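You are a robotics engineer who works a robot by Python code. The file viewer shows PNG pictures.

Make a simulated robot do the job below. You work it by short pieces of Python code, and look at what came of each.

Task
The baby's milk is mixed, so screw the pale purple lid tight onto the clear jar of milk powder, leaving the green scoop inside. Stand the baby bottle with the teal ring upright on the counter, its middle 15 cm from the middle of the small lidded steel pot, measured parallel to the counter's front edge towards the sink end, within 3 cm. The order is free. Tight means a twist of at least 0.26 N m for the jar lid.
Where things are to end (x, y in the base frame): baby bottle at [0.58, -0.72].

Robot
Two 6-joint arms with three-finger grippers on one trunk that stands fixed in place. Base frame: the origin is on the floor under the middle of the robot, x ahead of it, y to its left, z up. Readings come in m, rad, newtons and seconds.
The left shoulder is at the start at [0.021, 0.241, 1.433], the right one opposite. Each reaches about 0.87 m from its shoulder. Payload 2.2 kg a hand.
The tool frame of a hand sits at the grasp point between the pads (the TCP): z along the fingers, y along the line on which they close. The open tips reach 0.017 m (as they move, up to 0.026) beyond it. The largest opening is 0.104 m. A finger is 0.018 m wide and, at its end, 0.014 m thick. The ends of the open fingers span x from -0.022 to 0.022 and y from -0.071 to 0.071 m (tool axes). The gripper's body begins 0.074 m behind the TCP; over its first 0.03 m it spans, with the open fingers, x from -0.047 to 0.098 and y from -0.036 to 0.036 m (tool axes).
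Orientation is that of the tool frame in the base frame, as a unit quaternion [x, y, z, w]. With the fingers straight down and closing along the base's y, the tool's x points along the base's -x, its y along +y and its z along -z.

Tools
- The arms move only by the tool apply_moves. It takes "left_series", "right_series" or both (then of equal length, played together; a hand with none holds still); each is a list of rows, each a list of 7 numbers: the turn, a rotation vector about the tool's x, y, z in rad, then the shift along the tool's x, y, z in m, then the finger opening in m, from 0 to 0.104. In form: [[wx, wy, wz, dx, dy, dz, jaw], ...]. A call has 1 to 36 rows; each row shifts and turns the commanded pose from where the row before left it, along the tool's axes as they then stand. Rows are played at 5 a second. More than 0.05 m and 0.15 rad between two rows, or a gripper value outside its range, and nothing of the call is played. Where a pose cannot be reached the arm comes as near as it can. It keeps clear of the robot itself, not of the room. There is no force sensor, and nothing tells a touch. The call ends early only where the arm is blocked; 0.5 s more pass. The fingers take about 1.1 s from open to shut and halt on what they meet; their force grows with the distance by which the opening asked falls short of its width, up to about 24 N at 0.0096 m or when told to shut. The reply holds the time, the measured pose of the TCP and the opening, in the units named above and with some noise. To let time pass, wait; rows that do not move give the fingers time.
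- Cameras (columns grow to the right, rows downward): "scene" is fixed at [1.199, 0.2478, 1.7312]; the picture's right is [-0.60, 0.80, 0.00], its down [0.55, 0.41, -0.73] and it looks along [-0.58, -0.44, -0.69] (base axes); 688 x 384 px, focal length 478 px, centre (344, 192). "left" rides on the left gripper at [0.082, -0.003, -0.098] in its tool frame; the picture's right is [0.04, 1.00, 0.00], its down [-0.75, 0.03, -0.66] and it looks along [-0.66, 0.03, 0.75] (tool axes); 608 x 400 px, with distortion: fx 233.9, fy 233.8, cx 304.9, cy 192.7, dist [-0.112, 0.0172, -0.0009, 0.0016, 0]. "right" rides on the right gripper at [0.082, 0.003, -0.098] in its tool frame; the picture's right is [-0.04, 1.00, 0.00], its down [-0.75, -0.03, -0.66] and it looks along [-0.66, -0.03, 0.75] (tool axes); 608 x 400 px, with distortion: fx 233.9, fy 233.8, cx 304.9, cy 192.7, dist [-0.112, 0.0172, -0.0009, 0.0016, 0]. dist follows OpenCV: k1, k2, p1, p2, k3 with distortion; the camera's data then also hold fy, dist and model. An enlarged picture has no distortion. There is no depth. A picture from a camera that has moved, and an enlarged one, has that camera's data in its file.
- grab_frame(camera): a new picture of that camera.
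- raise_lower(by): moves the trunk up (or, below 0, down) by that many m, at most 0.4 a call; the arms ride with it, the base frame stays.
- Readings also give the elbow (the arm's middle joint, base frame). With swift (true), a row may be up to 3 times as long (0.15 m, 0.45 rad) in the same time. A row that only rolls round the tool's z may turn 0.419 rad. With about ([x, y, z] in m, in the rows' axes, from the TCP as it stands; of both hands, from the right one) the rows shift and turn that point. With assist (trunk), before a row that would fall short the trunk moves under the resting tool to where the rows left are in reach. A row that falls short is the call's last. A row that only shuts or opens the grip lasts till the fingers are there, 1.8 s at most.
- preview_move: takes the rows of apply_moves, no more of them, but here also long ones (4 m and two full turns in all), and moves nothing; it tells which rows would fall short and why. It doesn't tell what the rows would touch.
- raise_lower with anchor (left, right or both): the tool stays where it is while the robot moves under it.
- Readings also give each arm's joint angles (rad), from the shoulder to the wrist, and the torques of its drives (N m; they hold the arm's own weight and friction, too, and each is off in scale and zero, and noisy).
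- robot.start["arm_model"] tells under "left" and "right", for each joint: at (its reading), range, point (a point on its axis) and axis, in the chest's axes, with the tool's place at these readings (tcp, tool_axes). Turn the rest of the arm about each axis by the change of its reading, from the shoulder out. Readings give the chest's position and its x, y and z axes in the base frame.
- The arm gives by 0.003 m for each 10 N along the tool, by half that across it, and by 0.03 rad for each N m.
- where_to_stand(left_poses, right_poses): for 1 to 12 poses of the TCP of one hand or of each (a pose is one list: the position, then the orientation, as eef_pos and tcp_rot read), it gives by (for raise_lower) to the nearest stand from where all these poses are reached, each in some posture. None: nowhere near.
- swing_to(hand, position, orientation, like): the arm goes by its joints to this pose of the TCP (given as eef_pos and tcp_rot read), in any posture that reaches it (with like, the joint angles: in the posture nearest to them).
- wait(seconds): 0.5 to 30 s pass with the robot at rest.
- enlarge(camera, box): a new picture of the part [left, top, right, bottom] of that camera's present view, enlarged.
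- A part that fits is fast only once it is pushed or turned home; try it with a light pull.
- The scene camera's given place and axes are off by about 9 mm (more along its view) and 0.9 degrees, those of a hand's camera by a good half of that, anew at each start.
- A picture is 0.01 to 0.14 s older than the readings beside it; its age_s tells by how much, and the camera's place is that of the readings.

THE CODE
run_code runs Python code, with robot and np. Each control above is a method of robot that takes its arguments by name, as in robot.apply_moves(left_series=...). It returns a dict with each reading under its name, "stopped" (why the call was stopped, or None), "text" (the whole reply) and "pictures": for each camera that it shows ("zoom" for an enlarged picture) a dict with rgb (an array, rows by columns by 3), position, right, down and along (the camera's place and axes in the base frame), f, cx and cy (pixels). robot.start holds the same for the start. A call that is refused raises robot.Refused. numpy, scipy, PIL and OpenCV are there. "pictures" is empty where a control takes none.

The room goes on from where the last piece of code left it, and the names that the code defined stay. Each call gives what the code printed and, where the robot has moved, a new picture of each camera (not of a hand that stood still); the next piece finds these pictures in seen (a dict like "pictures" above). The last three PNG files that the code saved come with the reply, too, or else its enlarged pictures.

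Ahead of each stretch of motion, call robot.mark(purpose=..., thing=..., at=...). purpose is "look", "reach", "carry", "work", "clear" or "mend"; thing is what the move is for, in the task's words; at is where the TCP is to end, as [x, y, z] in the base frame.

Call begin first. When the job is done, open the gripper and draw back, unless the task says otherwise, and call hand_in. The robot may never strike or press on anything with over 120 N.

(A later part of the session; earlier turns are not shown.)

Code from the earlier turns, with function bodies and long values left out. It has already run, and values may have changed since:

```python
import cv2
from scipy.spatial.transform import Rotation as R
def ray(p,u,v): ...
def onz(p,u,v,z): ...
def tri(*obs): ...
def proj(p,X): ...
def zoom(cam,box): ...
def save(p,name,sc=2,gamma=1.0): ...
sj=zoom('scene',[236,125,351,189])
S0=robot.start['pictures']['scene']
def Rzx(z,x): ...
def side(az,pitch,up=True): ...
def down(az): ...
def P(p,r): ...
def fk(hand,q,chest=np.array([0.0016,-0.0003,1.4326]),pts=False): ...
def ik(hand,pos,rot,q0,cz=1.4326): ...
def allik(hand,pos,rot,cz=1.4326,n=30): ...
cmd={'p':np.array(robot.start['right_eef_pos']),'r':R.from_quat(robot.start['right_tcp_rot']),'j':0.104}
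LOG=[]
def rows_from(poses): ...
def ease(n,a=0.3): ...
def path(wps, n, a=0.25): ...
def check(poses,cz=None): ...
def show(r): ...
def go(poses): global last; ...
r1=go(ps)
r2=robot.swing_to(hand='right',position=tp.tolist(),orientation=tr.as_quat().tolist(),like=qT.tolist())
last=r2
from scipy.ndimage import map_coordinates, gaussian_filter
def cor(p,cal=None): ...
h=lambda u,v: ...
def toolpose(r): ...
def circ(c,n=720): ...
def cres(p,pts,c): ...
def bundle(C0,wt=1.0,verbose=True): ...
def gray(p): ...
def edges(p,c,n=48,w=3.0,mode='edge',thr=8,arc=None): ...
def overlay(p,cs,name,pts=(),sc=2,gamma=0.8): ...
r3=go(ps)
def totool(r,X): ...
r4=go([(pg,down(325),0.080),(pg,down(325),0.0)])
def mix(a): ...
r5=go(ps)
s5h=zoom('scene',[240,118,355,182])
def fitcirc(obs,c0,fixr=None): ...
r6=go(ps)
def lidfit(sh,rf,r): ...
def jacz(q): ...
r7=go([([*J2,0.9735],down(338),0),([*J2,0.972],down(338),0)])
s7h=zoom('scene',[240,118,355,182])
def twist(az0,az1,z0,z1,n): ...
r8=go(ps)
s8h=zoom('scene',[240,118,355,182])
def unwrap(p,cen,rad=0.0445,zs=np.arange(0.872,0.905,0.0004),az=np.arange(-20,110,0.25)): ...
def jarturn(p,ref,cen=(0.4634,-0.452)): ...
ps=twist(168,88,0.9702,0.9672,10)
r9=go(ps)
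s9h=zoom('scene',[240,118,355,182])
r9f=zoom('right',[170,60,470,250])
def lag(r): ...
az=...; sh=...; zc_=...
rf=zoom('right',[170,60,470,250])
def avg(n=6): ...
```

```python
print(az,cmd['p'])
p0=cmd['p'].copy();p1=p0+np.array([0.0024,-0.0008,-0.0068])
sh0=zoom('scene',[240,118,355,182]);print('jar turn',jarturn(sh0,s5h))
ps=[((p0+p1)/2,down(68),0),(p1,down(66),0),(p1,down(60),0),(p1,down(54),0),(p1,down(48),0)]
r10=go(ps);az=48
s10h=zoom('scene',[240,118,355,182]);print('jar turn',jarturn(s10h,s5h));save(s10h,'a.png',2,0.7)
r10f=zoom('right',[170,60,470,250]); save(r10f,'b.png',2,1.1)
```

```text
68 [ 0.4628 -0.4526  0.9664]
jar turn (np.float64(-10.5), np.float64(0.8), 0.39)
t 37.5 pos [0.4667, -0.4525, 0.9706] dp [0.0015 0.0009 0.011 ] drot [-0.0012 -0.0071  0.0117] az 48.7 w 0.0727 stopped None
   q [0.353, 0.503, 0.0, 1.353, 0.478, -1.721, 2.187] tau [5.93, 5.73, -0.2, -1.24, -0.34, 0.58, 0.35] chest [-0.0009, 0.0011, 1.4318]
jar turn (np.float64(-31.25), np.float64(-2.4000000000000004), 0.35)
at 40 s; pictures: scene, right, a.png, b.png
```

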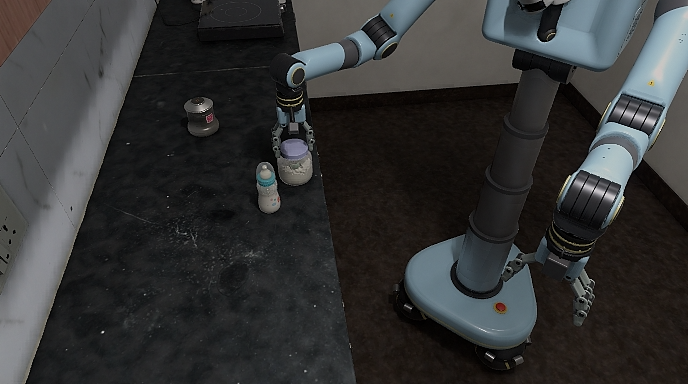

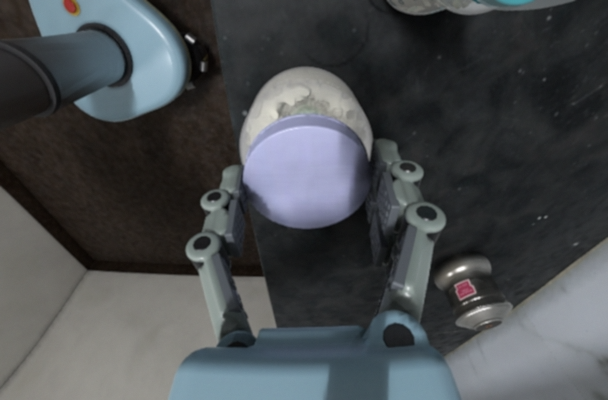

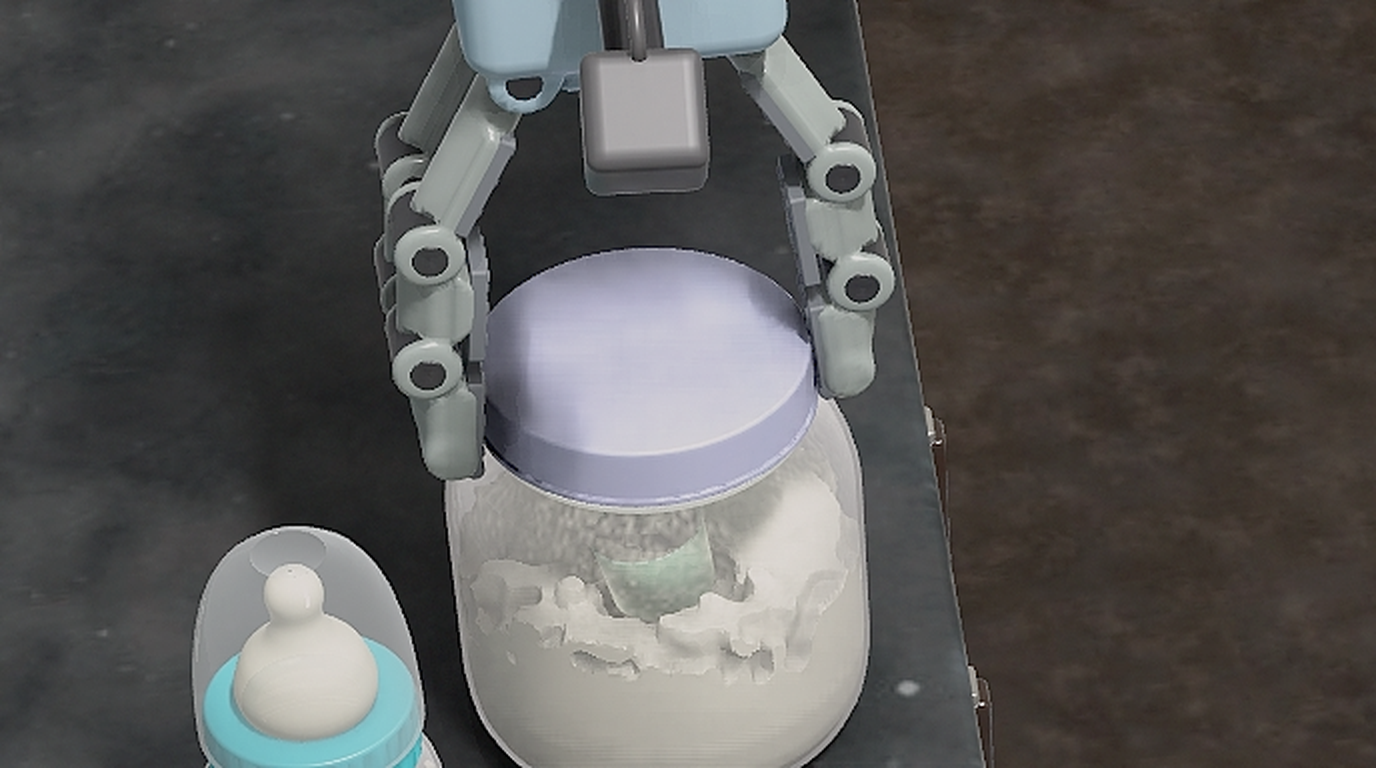

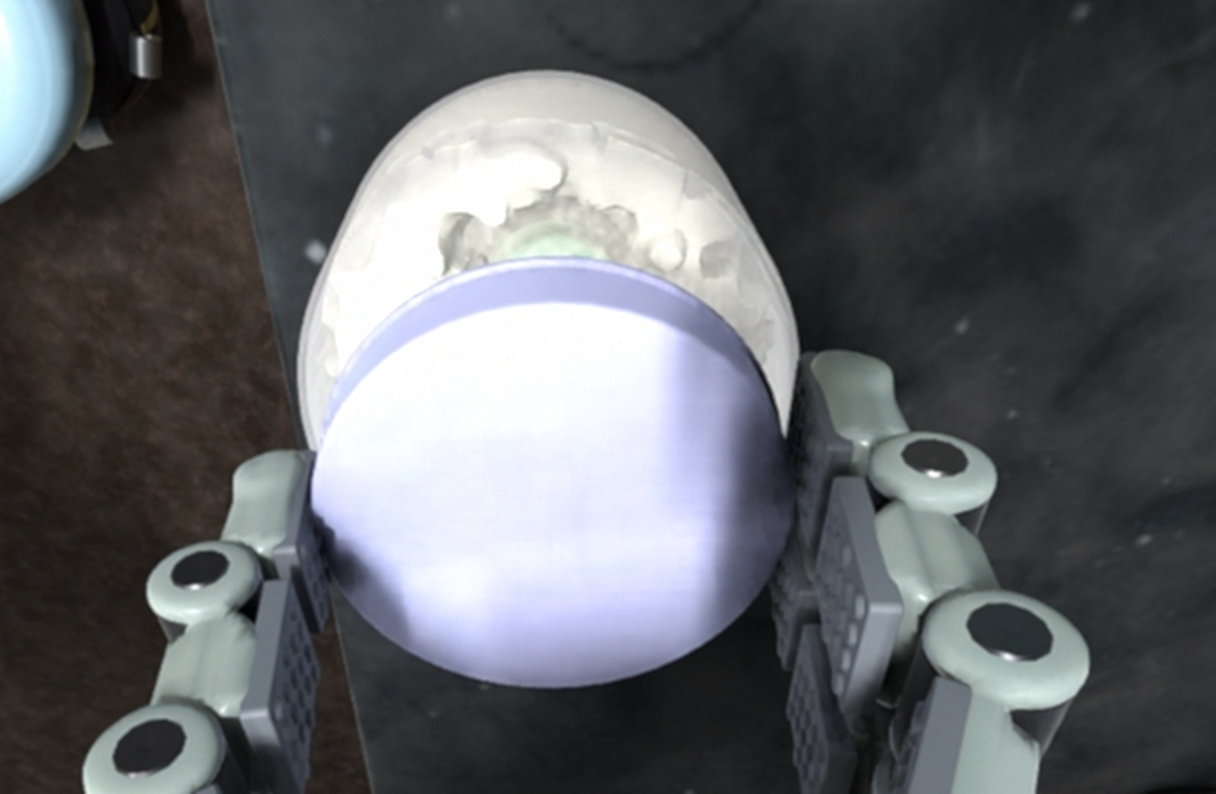

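```python
qR=np.array(r10['right_joint angles']);qL=np.array(r10['left_joint angles'])
for z in (0.95,0.99,1.02):
  for x,y in [(0.45,-0.15),(0.5,-0.15),(0.55,-0.15),(0.45,-0.12),(0.5,-0.12),(0.55,-0.12),(0.5,-0.09)]:
    q,e=ik('right',np.array([x,y,z]),down(110),qR)
    s='%.2f %.2f %.2f R %s %.3f'%(x,y,z,q.round(2),e)
    for a in (-65,-85):
        ql,el=ik('left',np.array([x,y,z-0.077]),side(a,0,False),[0.4,-0.2,0,1,1.3,1.2,-1]);s+=' | L%d %s %.3f'%(a,ql.round(2),el)
    print(s)
```

```text
0.45 -0.15 0.95 R [ 0.26 -0.24  0.    1.55 -0.24 -1.8   1.23] 0.000 | L-65 [ 0.46 -0.3   0.    0.18 -1.23  0.98  0.49] 0.016 | L-85 [ 0.54 -0.27  0.    0.18 -1.57  1.12  0.72] 0.039
0.50 -0.15 0.95 R [ 0.41 -0.2   0.    1.33 -0.19 -1.74  1.27] 0.000 | L-65 [ 0.52 -0.3   0.    0.18 -1.26  0.9   0.56] 0.035 | L-85 [ 0.6  -0.27  0.    0.18 -1.58  1.04  0.78] 0.060
0.55 -0.15 0.95 R [ 0.59 -0.17  0.    1.05 -0.15 -1.65  1.31] 0.000 | L-65 [ 0.58 -0.3   0.    0.18 -1.29  0.81  0.63] 0.058 | L-85 [ 0.65 -0.27  0.    0.18 -1.59  0.97  0.84] 0.084
0.45 -0.12 0.95 R [ 0.26 -0.32  0.    1.52 -0.31 -1.78  1.24] 0.000 | L-65 [ 0.46 -0.26  0.    0.18 -1.23  1.04  0.5 ] 0.010 | L-85 [ 0.54 -0.22  0.    0.18 -1.56  1.18  0.72] 0.033
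0.50 -0.12 0.95 R [ 0.42 -0.27  0.    1.29 -0.25 -1.72  1.29] 0.000 | L-65 [ 0.52 -0.26  0.    0.18 -1.25  0.96  0.58] 0.029 | L-85 [ 0.6  -0.22  0.    0.18 -1.57  1.1   0.78] 0.055
0.55 -0.12 0.95 R [ 0.6  -0.23  0.    1.02 -0.19 -1.63  1.34] 0.000 | L-65 [ 0.58 -0.26  0.    0.18 -1.28  0.87  0.65] 0.051 | L-85 [ 0.65 -0.22  0.    0.18 -1.58  1.02  0.84] 0.078
0.50 -0.09 0.95 R [ 0.43 -0.33  0.    1.25 -0.3  -1.7   1.32] 0.000 | L-65 [ 0.52 -0.21  0.    0.18 -1.25  1.01  0.59] 0.024 | L-85 [ 0.6  -0.18  0.    0.18 -1.56  1.16  0.78] 0.051
0.45 -0.15 0.99 R [ 0.28 -0.26  0.    1.64 -0.27 -1.92  1.2 ] 0.000 | L-65 [ 0.3  -0.32  0.    0.55 -1.41  0.98  0.73] 0.000 | L-85 [ 0.58 -0.27  0.    0.18 -1.56  1.18  0.75] 0.017
0.50 -0.15 0.99 R [ 0.43 -0.22  0.    1.43 -0.21 -1.86  1.25] 0.000 | L-65 [ 0.55 -0.3   0.    0.18 -1.26  0.96  0.59] 0.012 | L-85 [ 0.63 -0.27  0.    0.18 -1.57  1.11  0.81] 0.039
0.55 -0.15 0.99 R [ 0.59 -0.19  0.    1.17 -0.16 -1.77  1.3 ] 0.000 | L-65 [ 0.62 -0.3   0.    0.18 -1.28  0.87  0.66] 0.035 | L-85 [ 0.69 -0.27  0.    0.18 -1.59  1.03  0.87] 0.063
0.45 -0.12 0.99 R [ 0.28 -0.34  0.    1.61 -0.35 -1.89  1.21] 0.000 | L-65 [ 0.24 -0.28  0.    0.67 -1.45  1.01  0.82] 0.000 | L-85 [ 0.58 -0.23  0.    0.18 -1.55  1.25  0.75] 0.011
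0.50 -0.12 0.99 R [ 0.43 -0.29  0.    1.39 -0.27 -1.84  1.27] 0.000 | L-65 [ 0.55 -0.26  0.    0.18 -1.25  1.02  0.6 ] 0.006 | L-85 [ 0.63 -0.22  0.    0.18 -1.56  1.17  0.81] 0.034
0.55 -0.12 0.99 R [ 0.6  -0.24  0.    1.13 -0.2  -1.75  1.33] 0.000 | L-65 [ 0.62 -0.26  0.    0.18 -1.28  0.93  0.67] 0.029 | L-85 [ 0.69 -0.22  0.    0.18 -1.58  1.09  0.87] 0.058
0.50 -0.09 0.99 R [ 0.44 -0.35  0.    1.35 -0.32 -1.81  1.3 ] 0.000 | L-65 [ 0.55 -0.21  0.    0.18 -1.25  1.08  0.62] 0.001 | L-85 [ 0.64 -0.18  0.    0.18 -1.55  1.23  0.81] 0.029
0.45 -0.15 1.02 R [ 0.31 -0.28  0.    1.7  -0.29 -2.    1.18] 0.000 | L-65 [ 0.18 -0.35  0.    0.83 -1.58  0.97  0.94] 0.000 | L-85 [ 0.61 -0.28  0.    0.18 -1.56  1.24  0.78] 0.001
0.50 -0.15 1.02 R [ 0.45 -0.23  0.    1.49 -0.22 -1.94  1.24] 0.000 | L-65 [ 0.44 -0.32  0.    0.46 -1.4   0.96  0.78] 0.000 | L-85 [ 0.66 -0.27  0.    0.18 -1.57  1.16  0.84] 0.024
0.55 -0.15 1.02 R [ 0.61 -0.19  0.    1.24 -0.16 -1.85  1.29] 0.000 | L-65 [ 0.64 -0.3   0.    0.18 -1.29  0.91  0.68] 0.018 | L-85 [ 0.72 -0.27  0.    0.18 -1.58  1.07  0.9 ] 0.048
0.45 -0.12 1.02 R [ 0.31 -0.36  0.    1.67 -0.37 -1.97  1.18] 0.000 | L-65 [ 0.15 -0.31  0.    0.91 -1.58  1.01  1.  ] 0.000 | L-85 [ 0.47 -0.24  0.    0.46 -1.62  1.29  0.93] 0.000
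0.50 -0.12 1.02 R [ 0.46 -0.3   0.    1.46 -0.29 -1.92  1.26] 0.000 | L-65 [ 0.37 -0.28  0.    0.61 -1.45  0.99  0.88] 0.000 | L-85 [ 0.66 -0.23  0.    0.18 -1.56  1.22  0.84] 0.018
0.55 -0.12 1.02 R [ 0.62 -0.25  0.    1.2  -0.21 -1.83  1.31] 0.000 | L-65 [ 0.64 -0.26  0.    0.18 -1.28  0.97  0.7 ] 0.012 | L-85 [ 0.72 -0.22  0.    0.18 -1.57  1.13  0.9 ] 0.043
0.50 -0.09 1.02 R [ 0.46 -0.37  0.    1.42 -0.34 -1.89  1.28] 0.000 | L-65 [ 0.33 -0.23  0.    0.7  -1.47  1.03  0.95] 0.000 | L-85 [ 0.66 -0.18  0.    0.18 -1.55  1.28  0.84] 0.014
at 40 s; pictures: none, as the robot has not moved
```

```python
cmdL={'p':np.array(robot.start['left_eef_pos']),'r':R.from_quat(robot.start['left_tcp_rot']),'j':0.104}
def withL(fn,*a,**k):
    global cmd
    keep=cmd;cmd=cmdL
    try: return fn(*a,**k)
    finally: cmd=keep
def showL(r):
    rr=R.from_quat(r['left_tcp_rot'])
    print('  L pos',r['left_eef_pos'],'dp',(np.array(r['left_eef_pos'])-cmdL['p']).round(4),'drot',(rr*cmdL['r'].inv()).as_rotvec().round(4),'w',r['left_gripper_width'],'q',r['left_joint angles'],'tau',r['left_joint torques'])
def go2(pr=None,pl=None):
    global last
    kw={}
    if pr: kw['right_series']=rows_from(pr)
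    if pl: kw['left_series']=withL(rows_from,pl)
    r=robot.apply_moves(**kw)
    if pr: cmd['p'],cmd['r'],cmd['j']=np.array(pr[-1][0]),pr[-1][1],pr[-1][2]
    if pl: cmdL['p'],cmdL['r'],cmdL['j']=np.array(pl[-1][0]),pl[-1][1],pl[-1][2]
    last=r;LOG.append(r);show(r);showL(r);return r
def track(hand,poses,q,cz=1.4315,every=2):
    for i,(p,r,j) in enumerate(poses):
        q,e=ik(hand,np.array(p),r,q,cz)
        if i%every==0 or i==len(poses)-1: print(hand,i,np.round(p,3),q.round(2),'%.4f'%e)
    return q
M=np.array([0.455,-0.15,0.998]);LAZ=-62;rL=side(LAZ,0,False);apL=rL.apply([0,0,1])
ML=M+[0,0,-0.1155+0.037]-0.004*apL
N=20
pr=path([(0.2,[0.466,-0.4515,0.984],down(49),0),(0.36,[0.465,-0.42,0.998],down(55),0),(1,M,down(85),0)],N,0.25)
pl=withL(path,[(1,ML-0.10*apL,rL,0.104)],N,0.25)
track('right',pr,qR);ql=track('left',pl,qL);track('left',[(ML,rL,0.104)],ql)
rr_=np.array(rows_from(pr));rl_=np.array(withL(rows_from,pl));print(np.linalg.norm(rl_[:,:3],axis=1).max(),np.linalg.norm(rr_[:,3:6],axis=1).max())
print(robot.preview_move(right_series=rr_.tolist()+[[0,0,0,0,0,0,0]]*4,left_series=rl_.tolist()+[[0,0,0,0,0,0.025,0.104]]*4)['text'])
overlay(sj,[[0.4634,-0.452,0.8565+z,0.0473] for z in (0.015,0.037,0.06)],'a.png')
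```

```text
right 0 [ 0.465 -0.453  0.961] [ 0.34  0.49  0.    1.33  0.47 -1.7   2.19] 0.0000
right 2 [ 0.466 -0.453  0.968] [ 0.34  0.5   0.    1.35  0.47 -1.72  2.19] 0.0000
right 4 [ 0.466 -0.452  0.981] [ 0.35  0.51  0.    1.38  0.49 -1.76  2.2 ] 0.0000
right 6 [ 0.466 -0.436  0.995] [ 0.35  0.49  0.    1.45  0.47 -1.81  2.16] 0.0000
right 8 [ 0.464 -0.4    0.998] [ 0.34  0.42  0.    1.52  0.41 -1.86  2.1 ] 0.0000
right 10 [ 0.463 -0.357  0.998] [ 0.33  0.32  0.    1.58  0.32 -1.91  2.02] 0.0000
right 12 [ 0.461 -0.305  0.998] [ 0.32  0.18  0.    1.63  0.18 -1.95  1.92] 0.0000
right 14 [ 0.459 -0.242  0.998] [ 0.31  0.    0.    1.66  0.   -1.97  1.79] 0.0000
right 16 [ 0.456 -0.185  0.998] [ 0.3  -0.16  0.    1.66 -0.17 -1.96  1.69] 0.0000
right 18 [ 0.455 -0.154  0.998] [ 0.3  -0.25  0.    1.64 -0.26 -1.94  1.65] 0.0000
right 19 [ 0.455 -0.15   0.998] [ 0.3  -0.26  0.    1.64 -0.27 -1.94  1.64] 0.0000
left 0 [0.613 0.238 1.07 ] [ 0.85 -0.    0.    1.    0.   -1.83 -0.  ] 0.0000
left 2 [0.602 0.222 1.062] [ 0.74 -0.02  0.    1.16  0.04 -1.82 -0.03] 0.0000
left 4 [0.58  0.19  1.046] [ 0.56 -0.04  0.    1.4   0.11 -1.74 -0.09] 0.0000
left 6 [0.552 0.15  1.026] [ 0.36 -0.08  0.    1.6   0.21 -1.56 -0.2 ] 0.0000
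left 8 [0.524 0.111 1.006] [ 0.18 -0.12  0.    1.7   0.35 -1.34 -0.38] 0.0000
left 10 [0.497 0.071 0.985] [ 0.03 -0.15  0.    1.7   0.55 -1.12 -0.65] 0.0000
left 12 [0.469 0.031 0.965] [-0.07 -0.18  0.    1.62  0.85 -0.95 -1.04] 0.0000
left 14 [ 0.441 -0.009  0.945] [-0.09 -0.2   0.    1.44  1.23 -0.9  -1.54] 0.0000
left 16 [ 0.419 -0.04   0.929] [-0.06 -0.21  0.    1.24  1.51 -0.97 -1.94] 0.0000
left 18 [ 0.408 -0.056  0.921] [-0.03 -0.22  0.    1.1   1.63 -1.04 -2.13] 0.0000
left 19 [ 0.406 -0.058  0.92 ] [-0.02 -0.22  0.    1.08  1.64 -1.05 -2.15] 0.0000
left 0 [ 0.453 -0.146  0.92 ] [ 0.23 -0.34  0.    0.68  1.71 -0.94 -2.36] 0.0000
0.122618386572351 0.03246400082346376
left hand would fall short: row 12, 13, 14, 15, 16, 17, 18, 19, 21, 22, 23, 24 (row 12: the arm would meet the robot's body; short by 0.005 m and 0.017 rad; no clear posture reaches the last pose from here; with assist the robot looks for a place from which the rows are in reach)
right hand would fall short: row 17, 18, 19, 20 (row 17: the arm would meet the robot's body; short by 0.003 m and 0.0 rad; no clear posture reaches the last pose from here; it does with the tool turned by [0.262, -0.017, 0.0] rad about the base axes; with assist the robot looks for a place from which the rows are in reach)
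at 45 s; pictures: scene, a.png
```

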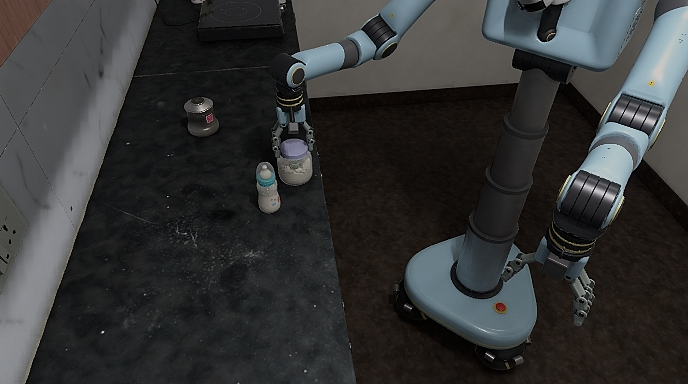

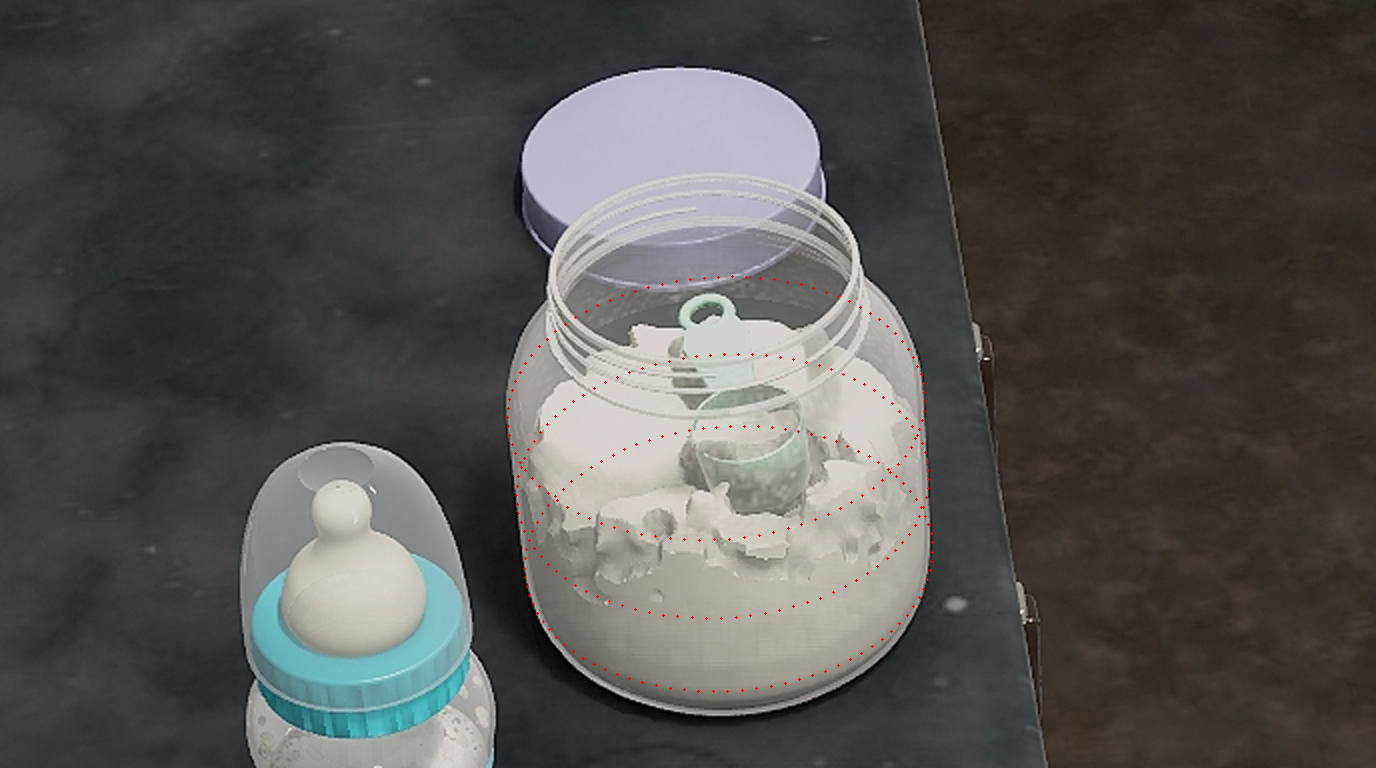

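```python
import time
def meet(M,laz,tilt=0,raz=85,pitch=0):
    # tilt: jar's foot swings towards the left hand
    ap=side(laz,0,False);T=R.from_rotvec(-np.radians(tilt)*np.cross([0,0,1],-ap.apply([0,0,1])))
    rR=T*down(raz);rl=T*side(laz,pitch,False)
    pl_=np.array(M)+rR.apply([0,0,0.0785])-0.004*rl.apply([0,0,1])
    return rR,pl_,rl
t0=time.time()
for x,y in [(0.45,-0.15),(0.52,-0.15),(0.58,-0.15),(0.52,-0.12),(0.58,-0.12),(0.62,-0.14)]:
    for laz in (-65,-85):
        Mx=[x,y,1.0];rR,pl_,rl=meet(Mx,laz)
        a=robot.where_to_stand(right_poses=[P(Mx,rR)])['text'];b=robot.where_to_stand(left_poses=[P(pl_,rl)])['text'];c=robot.where_to_stand(left_poses=[P(pl_,rl)],right_poses=[P(Mx,rR)])['text']
        print(x,y,laz,'R',a,'L',b,'both',c)
print(time.time()-t0)
```

```text
0.45 -0.15 -65 R by: None L by: None both by: None
0.45 -0.15 -85 R by: None L by: None both by: None
0.52 -0.15 -65 R by: 0.1 L by: None both by: None
0.52 -0.15 -85 R by: 0.1 L by: None both by: None
0.58 -0.15 -65 R by: -0.1 L by: None both by: None
0.58 -0.15 -85 R by: -0.1 L by: None both by: None
0.52 -0.12 -65 R by: None L by: None both by: None
0.52 -0.12 -85 R by: None L by: None both by: None
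0.58 -0.12 -65 R by: -0.1 L by: None both by: None
0.58 -0.12 -85 R by: -0.1 L by: None both by: None
0.62 -0.14 -65 R by: -0.1 L by: None both by: None
0.62 -0.14 -85 R by: -0.1 L by: None both by: None
64.08126854896545
at 64 s; pictures: scene
```

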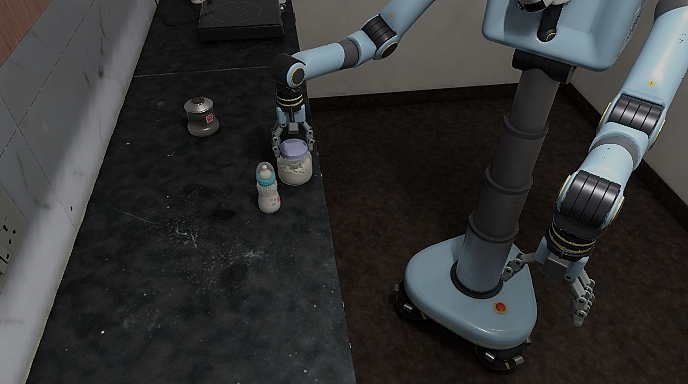

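```python
pu=np.array([0.4665,-0.4528,0.9712])
r11=go([((cmd['p']+pu)/2,down(48),0),(pu,down(48.5),0)])
s11h=zoom('scene',[240,118,355,182]);save(s11h,'a.png',2,0.7)
r11f=zoom('right',[170,60,470,250]); save(r11f,'b.png',2,1.1)
```

```text
t 70.1 pos [0.4664, -0.4538, 0.9717] dp [-0.0001 -0.001   0.0005] drot [-0.0002 -0.0045 -0.0033] az 48.3 w 0.0722 stopped None
   q [0.349, 0.504, 0.0, 1.363, 0.478, -1.728, 2.197] tau [14.69, 9.84, -0.4, 5.61, 0.08, -0.26, -0.13] chest [0.0014, 0.0003, 1.4327]
at 70 s; pictures: scene, a.png, b.png
```

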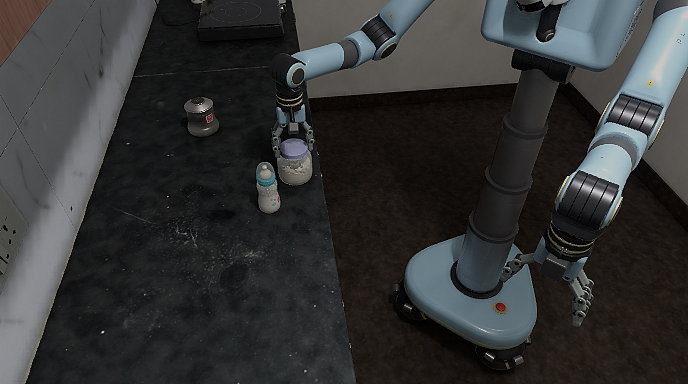

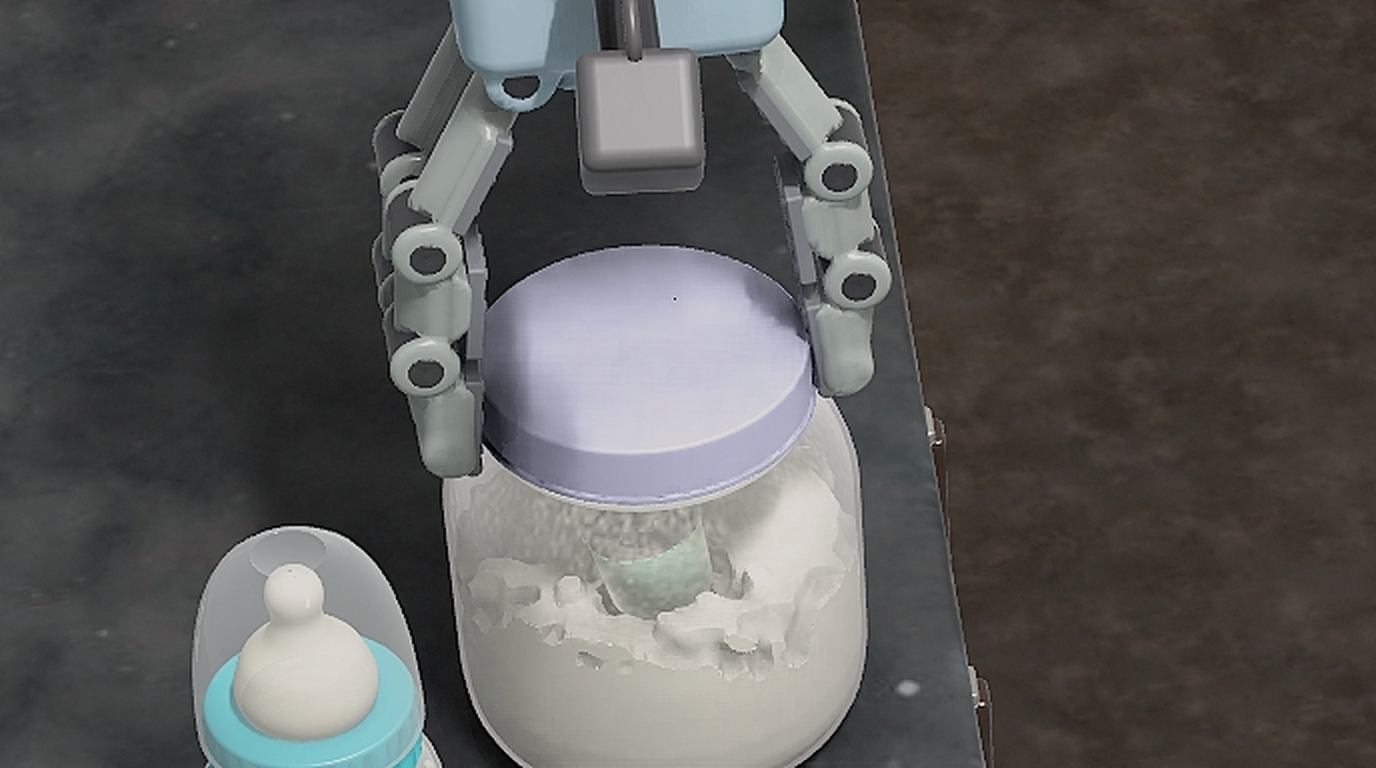

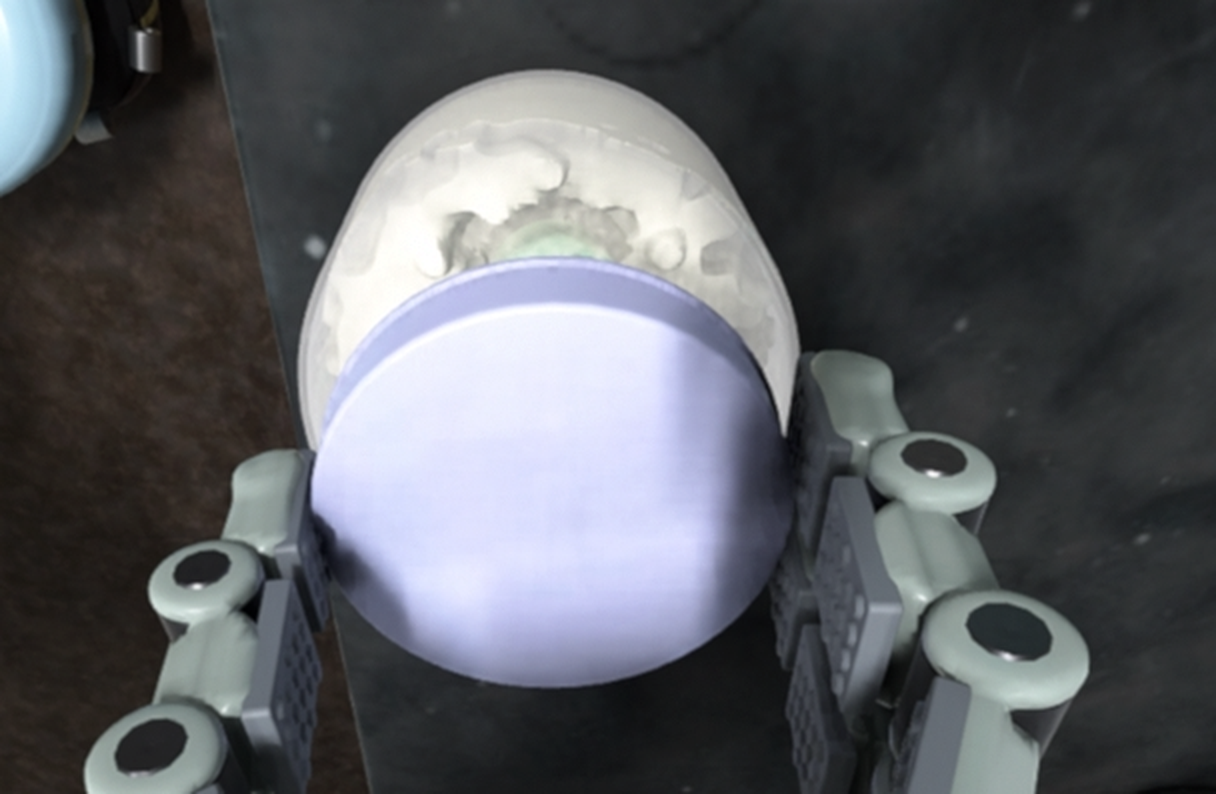

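```python
ch=np.array([0.0014,0.0,1.4326])
qL=np.array(r11['left_joint angles'])
for q1 in (0.1,0.35,0.6,0.9):
    qs=[qL+(np.array([q1,0,0,0.9,0,-1.2,0])-qL)*t for t in (0.33,0.66,1)]+[np.array([q1,-a,0,0.9,0,-1.2,0]) for a in (0.12,0.16,0.2,0.24,0.28,0.32,0.36)]
    poses=[(*fk('left',q,ch),0.104) for q in qs]
    t0=time.time();print(q1,robot.preview_move(left_series=withL(rows_from,poses))['text'][:170],round(time.time()-t0,1))
```

```text
0.1 left hand would fall short: row 5, 6, 7, 8, 9, 10 (row 5: the arm would meet the robot's body; short by 0.004 m and 0.0 rad; no clear posture reaches the last pose from h 0.3
0.35 left hand would fall short: row 6, 7, 8, 9, 10 (row 6: the arm would meet the robot's body; short by 0.029 m and 0.035 rad; no clear posture reaches the last pose from he 0.4
0.6 left hand would fall short: row 7, 8, 9, 10 (row 7: the arm would meet the robot's body; short by 0.005 m and 0.0 rad; no clear posture reaches the last pose from here; w 0.3
0.9 left hand would fall short: row 9, 10 (row 9: the arm would meet the robot's body; short by 0.013 m and 0.017 rad; the last pose is in reach with the trunk moved by -0.35 0.2
at 70 s; pictures: scene
```

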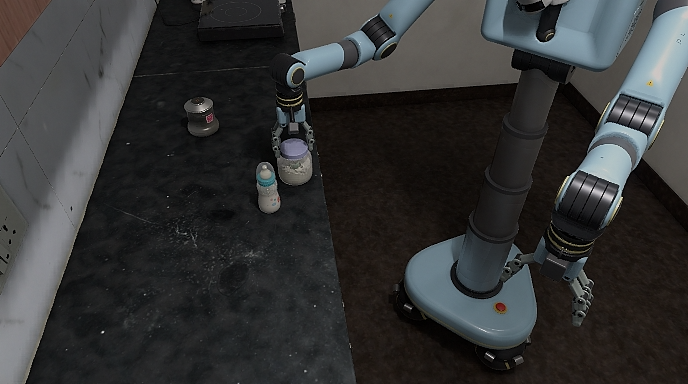

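```python
lim=lambda q1:-np.interp(q1,[0,0.35,0.6,0.9,1.2],[0.15,0.155,0.225,0.295,0.36])
def meet2(M,laz,tilt,raz=85):
    T=R.from_rotvec([np.radians(tilt),0,0])   # fingers of right hand lean towards +y
    rR=T*down(raz);rl=T*side(laz,0,False)
    return rR,np.array(M)+rR.apply([0,0,0.0785])-0.006*rl.apply([0,0,1]),rl
res=[]
for cz in (1.4326,1.33):
  for tilt in (0,10,15,20):
    best=[]
    for z in (0.98,1.02,1.06):
      for x in (0.5,0.54,0.58,0.62):
        for y in (-0.13,-0.11,-0.09,-0.07):
          Mx=[x,y,z];rR,_,_=meet2(Mx,-70,tilt)
          q,e=ik('right',np.array(Mx),rR,[0.6,-0.2,0,1.1,-0.2,-1.8,1.7],cz)
          mR=min(q[1]-lim(q[0]),(q[5]+2.007)*0.5,(q[3]-0.2)*0.2)
          if e>1e-3 or mR<0: continue
          for laz in (-60,-75):
            _,pl_,rl=meet2(Mx,laz,tilt);ql,el=ik('left',pl_,rl,[0.4,-0.2,0,0.7,1.7,-1,-2.3],cz)
            if el>1e-3: continue
            mL=min(ql[1]-lim(ql[0]),(ql[3]-0.2)*0.2)
            best.append((min(mR,mL),Mx,laz,q.round(2),ql.round(2)))
    best.sort(key=lambda a:-a[0])
    for b in best[:2]: print(cz,tilt,'%.3f'%b[0],*b[1:])
```

```text
1.4326 0 -0.036 [0.58, -0.13, 1.06] -60 [ 0.74 -0.22  0.    1.12 -0.17 -1.87  1.76] [ 0.68 -0.28  0.    0.21  1.92 -0.91 -2.43]
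1.4326 0 -0.039 [0.58, -0.11, 1.06] -60 [ 0.75 -0.26  0.    1.09 -0.19 -1.86  1.78] [ 0.57 -0.25  0.    0.44  1.8  -0.91 -2.27]
1.4326 10 0.050 [0.62, -0.07, 1.06] -60 [ 0.93 -0.23  0.    0.76  0.04 -1.67  1.84] [ 0.61 -0.18  0.    0.53  1.57 -0.87 -2.09]
1.4326 10 0.033 [0.58, -0.09, 1.06] -75 [ 0.74 -0.23  0.    1.11  0.01 -1.84  1.81] [ 0.7  -0.17  0.    0.37  1.48 -1.1  -2.08]
1.4326 15 0.053 [0.58, -0.09, 1.06] -75 [ 0.73 -0.19  0.    1.12  0.12 -1.83  1.82] [ 0.61 -0.17  0.    0.61  1.3  -1.1  -1.9 ]
1.4326 15 0.031 [0.62, -0.07, 1.06] -60 [ 0.91 -0.2   0.    0.79  0.14 -1.67  1.83] [ 0.55 -0.18  0.    0.69  1.38 -0.86 -1.93]
1.4326 20 0.061 [0.58, -0.07, 1.06] -75 [ 0.73 -0.19  0.    1.11  0.21 -1.8   1.84] [ 0.55 -0.15  0.    0.79  1.17 -1.14 -1.76]
1.4326 20 0.057 [0.62, -0.07, 1.02] -60 [ 0.9  -0.16  0.    0.67  0.25 -1.53  1.78] [ 0.62 -0.17  0.    0.49  1.43 -0.8  -2.09]
1.33 0 0.032 [0.62, -0.09, 1.06] -75 [ 1.03 -0.27  0.    0.9  -0.15 -1.94  1.84] [ 0.77 -0.19  0.    0.47  1.57 -1.16 -1.92]
1.33 0 0.023 [0.62, -0.07, 1.06] -75 [ 1.04 -0.3   0.    0.86 -0.16 -1.92  1.87] [ 0.74 -0.16  0.    0.53  1.57 -1.18 -1.88]
1.33 10 0.068 [0.62, -0.07, 1.02] -75 [ 0.97 -0.24  0.    0.89  0.04 -1.83  1.86] [ 0.73 -0.14  0.    0.54  1.4  -1.15 -1.86]
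1.33 10 0.057 [0.62, -0.09, 1.02] -75 [ 0.95 -0.21  0.    0.92  0.06 -1.86  1.84] [ 0.76 -0.17  0.    0.48  1.4  -1.12 -1.89]
1.33 15 0.090 [0.62, -0.07, 1.02] -75 [ 0.95 -0.21  0.    0.91  0.14 -1.83  1.87] [ 0.69 -0.14  0.    0.69  1.26 -1.16 -1.74]
1.33 15 0.074 [0.62, -0.09, 1.02] -75 [ 0.94 -0.18  0.    0.94  0.16 -1.85  1.85] [ 0.7  -0.18  0.    0.65  1.25 -1.13 -1.75]
1.33 20 0.092 [0.62, -0.07, 1.02] -75 [ 0.93 -0.18  0.    0.93  0.25 -1.82  1.87] [ 0.66 -0.15  0.    0.8   1.13 -1.18 -1.64]
1.33 20 0.068 [0.62, -0.07, 0.98] -75 [ 0.91 -0.17  0.    0.86  0.24 -1.72  1.84] [ 0.73 -0.14  0.    0.54  1.23 -1.11 -1.83]
at 70 s; pictures: none, as the robot has not moved
```

```python
qR=np.array(r11['right_joint angles'])
M=np.array([0.61,-0.075,1.065]);rR,ML,rL=meet2(M,-63,10,80);apL=rL.apply([0,0,1]);print(ML,apL)
N=20
pr=path([(0.18,[0.4665,-0.449,0.992],down(49),0),(0.42,[0.475,-0.36,1.012],down(57),0),(1,M,rR,0)],N,0.25)
pl=withL(path,[(1,ML-0.085*apL,rL,0.104)],N,0.25)
track('right',pr,qR,1.4326);ql=track('left',pl,qL,1.4326);track('left',[(ML,rL,0.104)],ql,1.4326)
rr_=np.array(rows_from(pr));rl_=np.array(withL(rows_from,pl));print(np.linalg.norm(rl_[:,:3],axis=1).max(),np.linalg.norm(rr_[:,3:6],axis=1).max())
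print(robot.preview_move(right_series=rr_.tolist()+[[0,0,0,0,0,0,0]]*4+[[0,0,0.1,0,0,0,0]]*4,left_series=rl_.tolist()+[[0,0,0,0,0,0.085/4,0.104]]*4+[[0,0,0,0,0,0,0.09]]*4)['text'])
```

```text
[ 0.6073 -0.0561  0.9886] [ 0.454  -0.8775 -0.1547]
right 0 [ 0.466 -0.453  0.972] [ 0.35  0.5   0.    1.36  0.48 -1.73  2.19] 0.0000
right 2 [ 0.466 -0.452  0.979] [ 0.35  0.51  0.    1.37  0.48 -1.75  2.2 ] 0.0000
right 4 [ 0.466 -0.449  0.991] [ 0.35  0.51  0.    1.41  0.49 -1.78  2.21] 0.0000
right 6 [ 0.469 -0.416  1.002] [ 0.36  0.45  0.    1.48  0.44 -1.85  2.18] 0.0000
right 8 [ 0.476 -0.354  1.013] [ 0.37  0.31  0.    1.56  0.31 -1.93  2.14] 0.0000
right 10 [ 0.491 -0.297  1.025] [ 0.42  0.17  0.    1.56  0.22 -1.98  2.06] 0.0000
right 12 [ 0.517 -0.234  1.037] [ 0.5   0.03  0.    1.49  0.12 -1.98  1.99] 0.0000
right 14 [ 0.553 -0.167  1.049] [ 0.62 -0.11  0.    1.31  0.04 -1.92  1.94] 0.0000
right 16 [ 0.588 -0.109  1.059] [ 0.77 -0.19  0.    1.08  0.02 -1.83  1.92] 0.0000
right 18 [ 0.608 -0.079  1.064] [ 0.86 -0.23  0.    0.9   0.02 -1.75  1.93] 0.0000
right 19 [ 0.61  -0.075  1.065] [ 0.88 -0.23  0.    0.88  0.03 -1.74  1.93] 0.0000
left 0 [0.614 0.238 1.071] [ 0.85 -0.    0.    0.99 -0.   -1.83 -0.01] 0.0000
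left 2 [0.612 0.226 1.067] [ 0.78 -0.01  0.    1.1   0.04 -1.8  -0.04] 0.0000
left 4 [0.607 0.203 1.06 ] [ 0.67 -0.02  0.    1.27  0.12 -1.72 -0.12] 0.0000
left 6 [0.601 0.173 1.051] [ 0.54 -0.03  0.    1.41  0.23 -1.58 -0.24] 0.0000
left 8 [0.595 0.144 1.041] [ 0.43 -0.03  0.    1.49  0.38 -1.42 -0.39] 0.0000
left 10 [0.589 0.114 1.032] [ 0.34 -0.04  0.    1.49  0.55 -1.24 -0.6 ] 0.0000
left 12 [0.583 0.085 1.023] [ 0.29 -0.04  0.    1.44  0.78 -1.1  -0.88] 0.0000
left 14 [0.576 0.055 1.013] [ 0.28 -0.05  0.    1.31  1.06 -1.01 -1.24] 0.0000
left 16 [0.571 0.032 1.006] [ 0.31 -0.06  0.    1.16  1.3  -1.01 -1.58] 0.0000
left 18 [0.569 0.02  1.002] [ 0.34 -0.07  0.    1.06  1.42 -1.04 -1.75] 0.0000
left 19 [0.569 0.018 1.002] [ 0.35 -0.07  0.    1.04  1.43 -1.04 -1.77] 0.0000
left 0 [ 0.607 -0.056  0.989] [ 0.58 -0.18  0.    0.59  1.51 -0.92 -2.02] 0.0000
0.11806388508669283 0.039835158507081324
every row is in reach
at 70 s; pictures: scene
```

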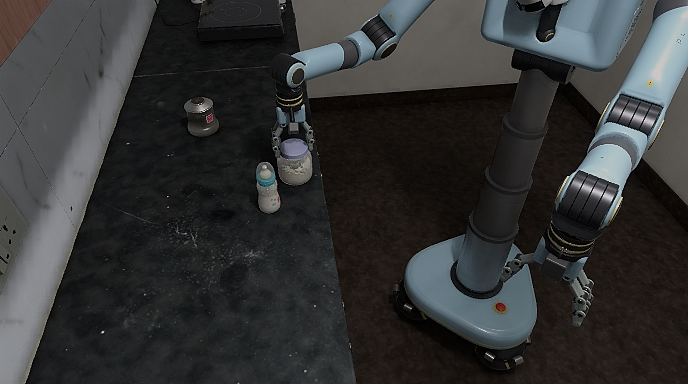

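```python
robot.mark(purpose='carry',thing='clear jar of milk powder, to the left hand that will hold it',at=M.tolist())
r12=go(path([(1,[0.4665,-0.451,0.99],down(49),0)],3,0.4))
s12h=zoom('scene',[240,122,355,186]);save(s12h,'a.png',2,0.7)
r12f=zoom('right',[170,60,470,250]); save(r12f,'b.png',2,1.1)
```

```text
t 72.0 pos [0.4678, -0.4503, 0.9887] dp [ 0.0013  0.0007 -0.0013] drot [-0.001  -0.0026 -0.0039] az 48.8 w 0.0722 stopped None
   q [0.358, 0.517, 0.0, 1.407, 0.492, -1.777, 2.206] tau [18.05, 10.79, -0.29, 6.41, 0.01, 0.02, -0.13] chest [0.0015, 0.0002, 1.4327]
at 73 s; pictures: scene, right, a.png, b.png
```

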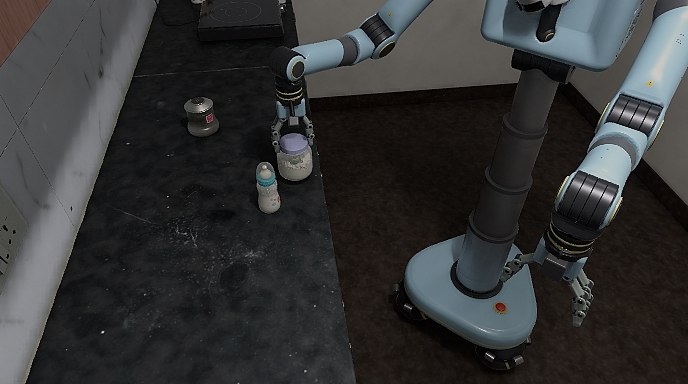

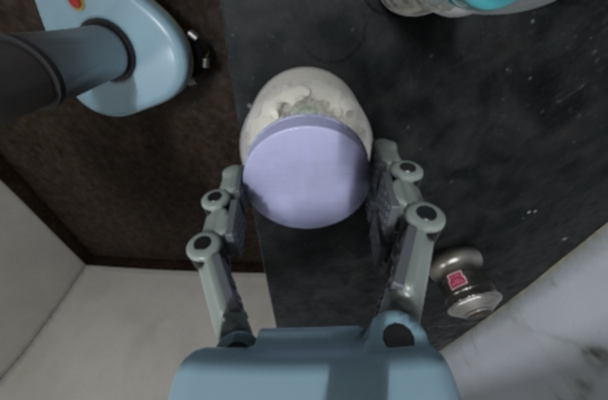

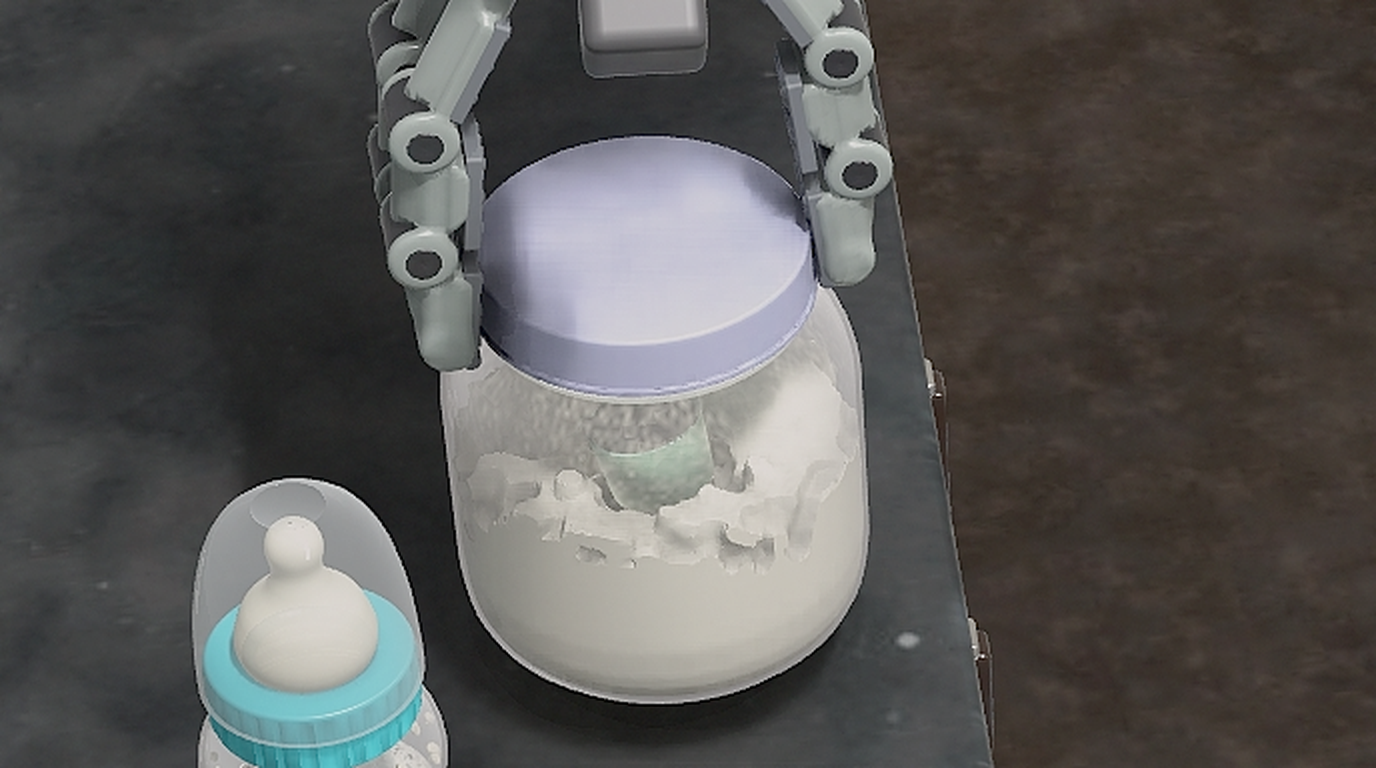

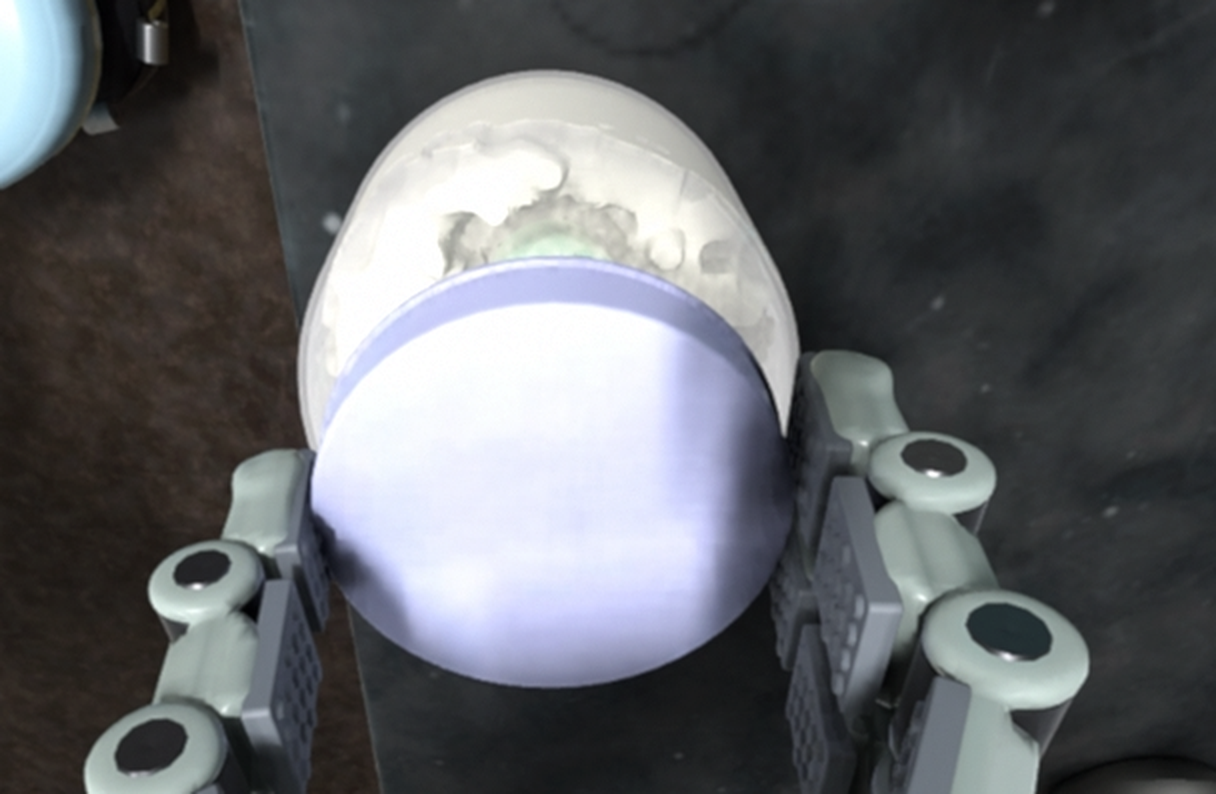

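```python
N=19
pr=path([(0.28,[0.475,-0.36,1.009],down(57),0),(1,M,rR,0)],N,0.25)
pl=withL(path,[(1,ML-0.075*apL,rL,0.104)],N,0.25)
rr_=np.array(rows_from(pr));rl_=np.array(withL(rows_from,pl))
tx=robot.preview_move(right_series=rr_.tolist(),left_series=rl_.tolist())['text'];print(tx)
if tx.startswith('every'):
    r13=go2(pr,pl)
    u,v=proj(cor(S0),M+[0,0,-0.06])[0];print(u,v)
    s13h=zoom('scene',[int(u-70),int(v-45),int(u+90),int(v+45)]);save(s13h,'a.png',2,0.7)
    L13=robot.grab_frame(camera='left')['pictures']['left'];save(L13,'b.png',2,0.8)
    R13=robot.grab_frame(camera='right')['pictures']['right'];save(R13,'c.png',2,0.8)
```

```text
every row is in reach
t 77.4 pos [0.6118, -0.0753, 1.0656] dp [ 0.0018 -0.0003  0.0006] drot [ 0.0017 -0.0012 -0.0005] az 79.8 w 0.0722 stopped None
   q [0.885, -0.229, 0.0, 0.873, 0.03, -1.733, 1.923] tau [26.39, -3.69, -0.34, 7.7, 0.54, 0.23, -0.07] chest [0.0016, 0.0005, 1.4327]
  L pos [0.5735, 0.012, 0.9994] dp [ 0.0003  0.0023 -0.0008] drot [0.0009 0.0066 0.0057] w 0.1042 q [0.365, -0.084, 0.0, 1.018, 1.421, -1.028, -1.772] tau [8.5, -3.56, 1.03, 5.98, 1.22, 0.04, -0.06]
385.68698365504594 229.96618794748593
at 78 s; pictures: scene, right, left, a.png, b.png, c.png
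```

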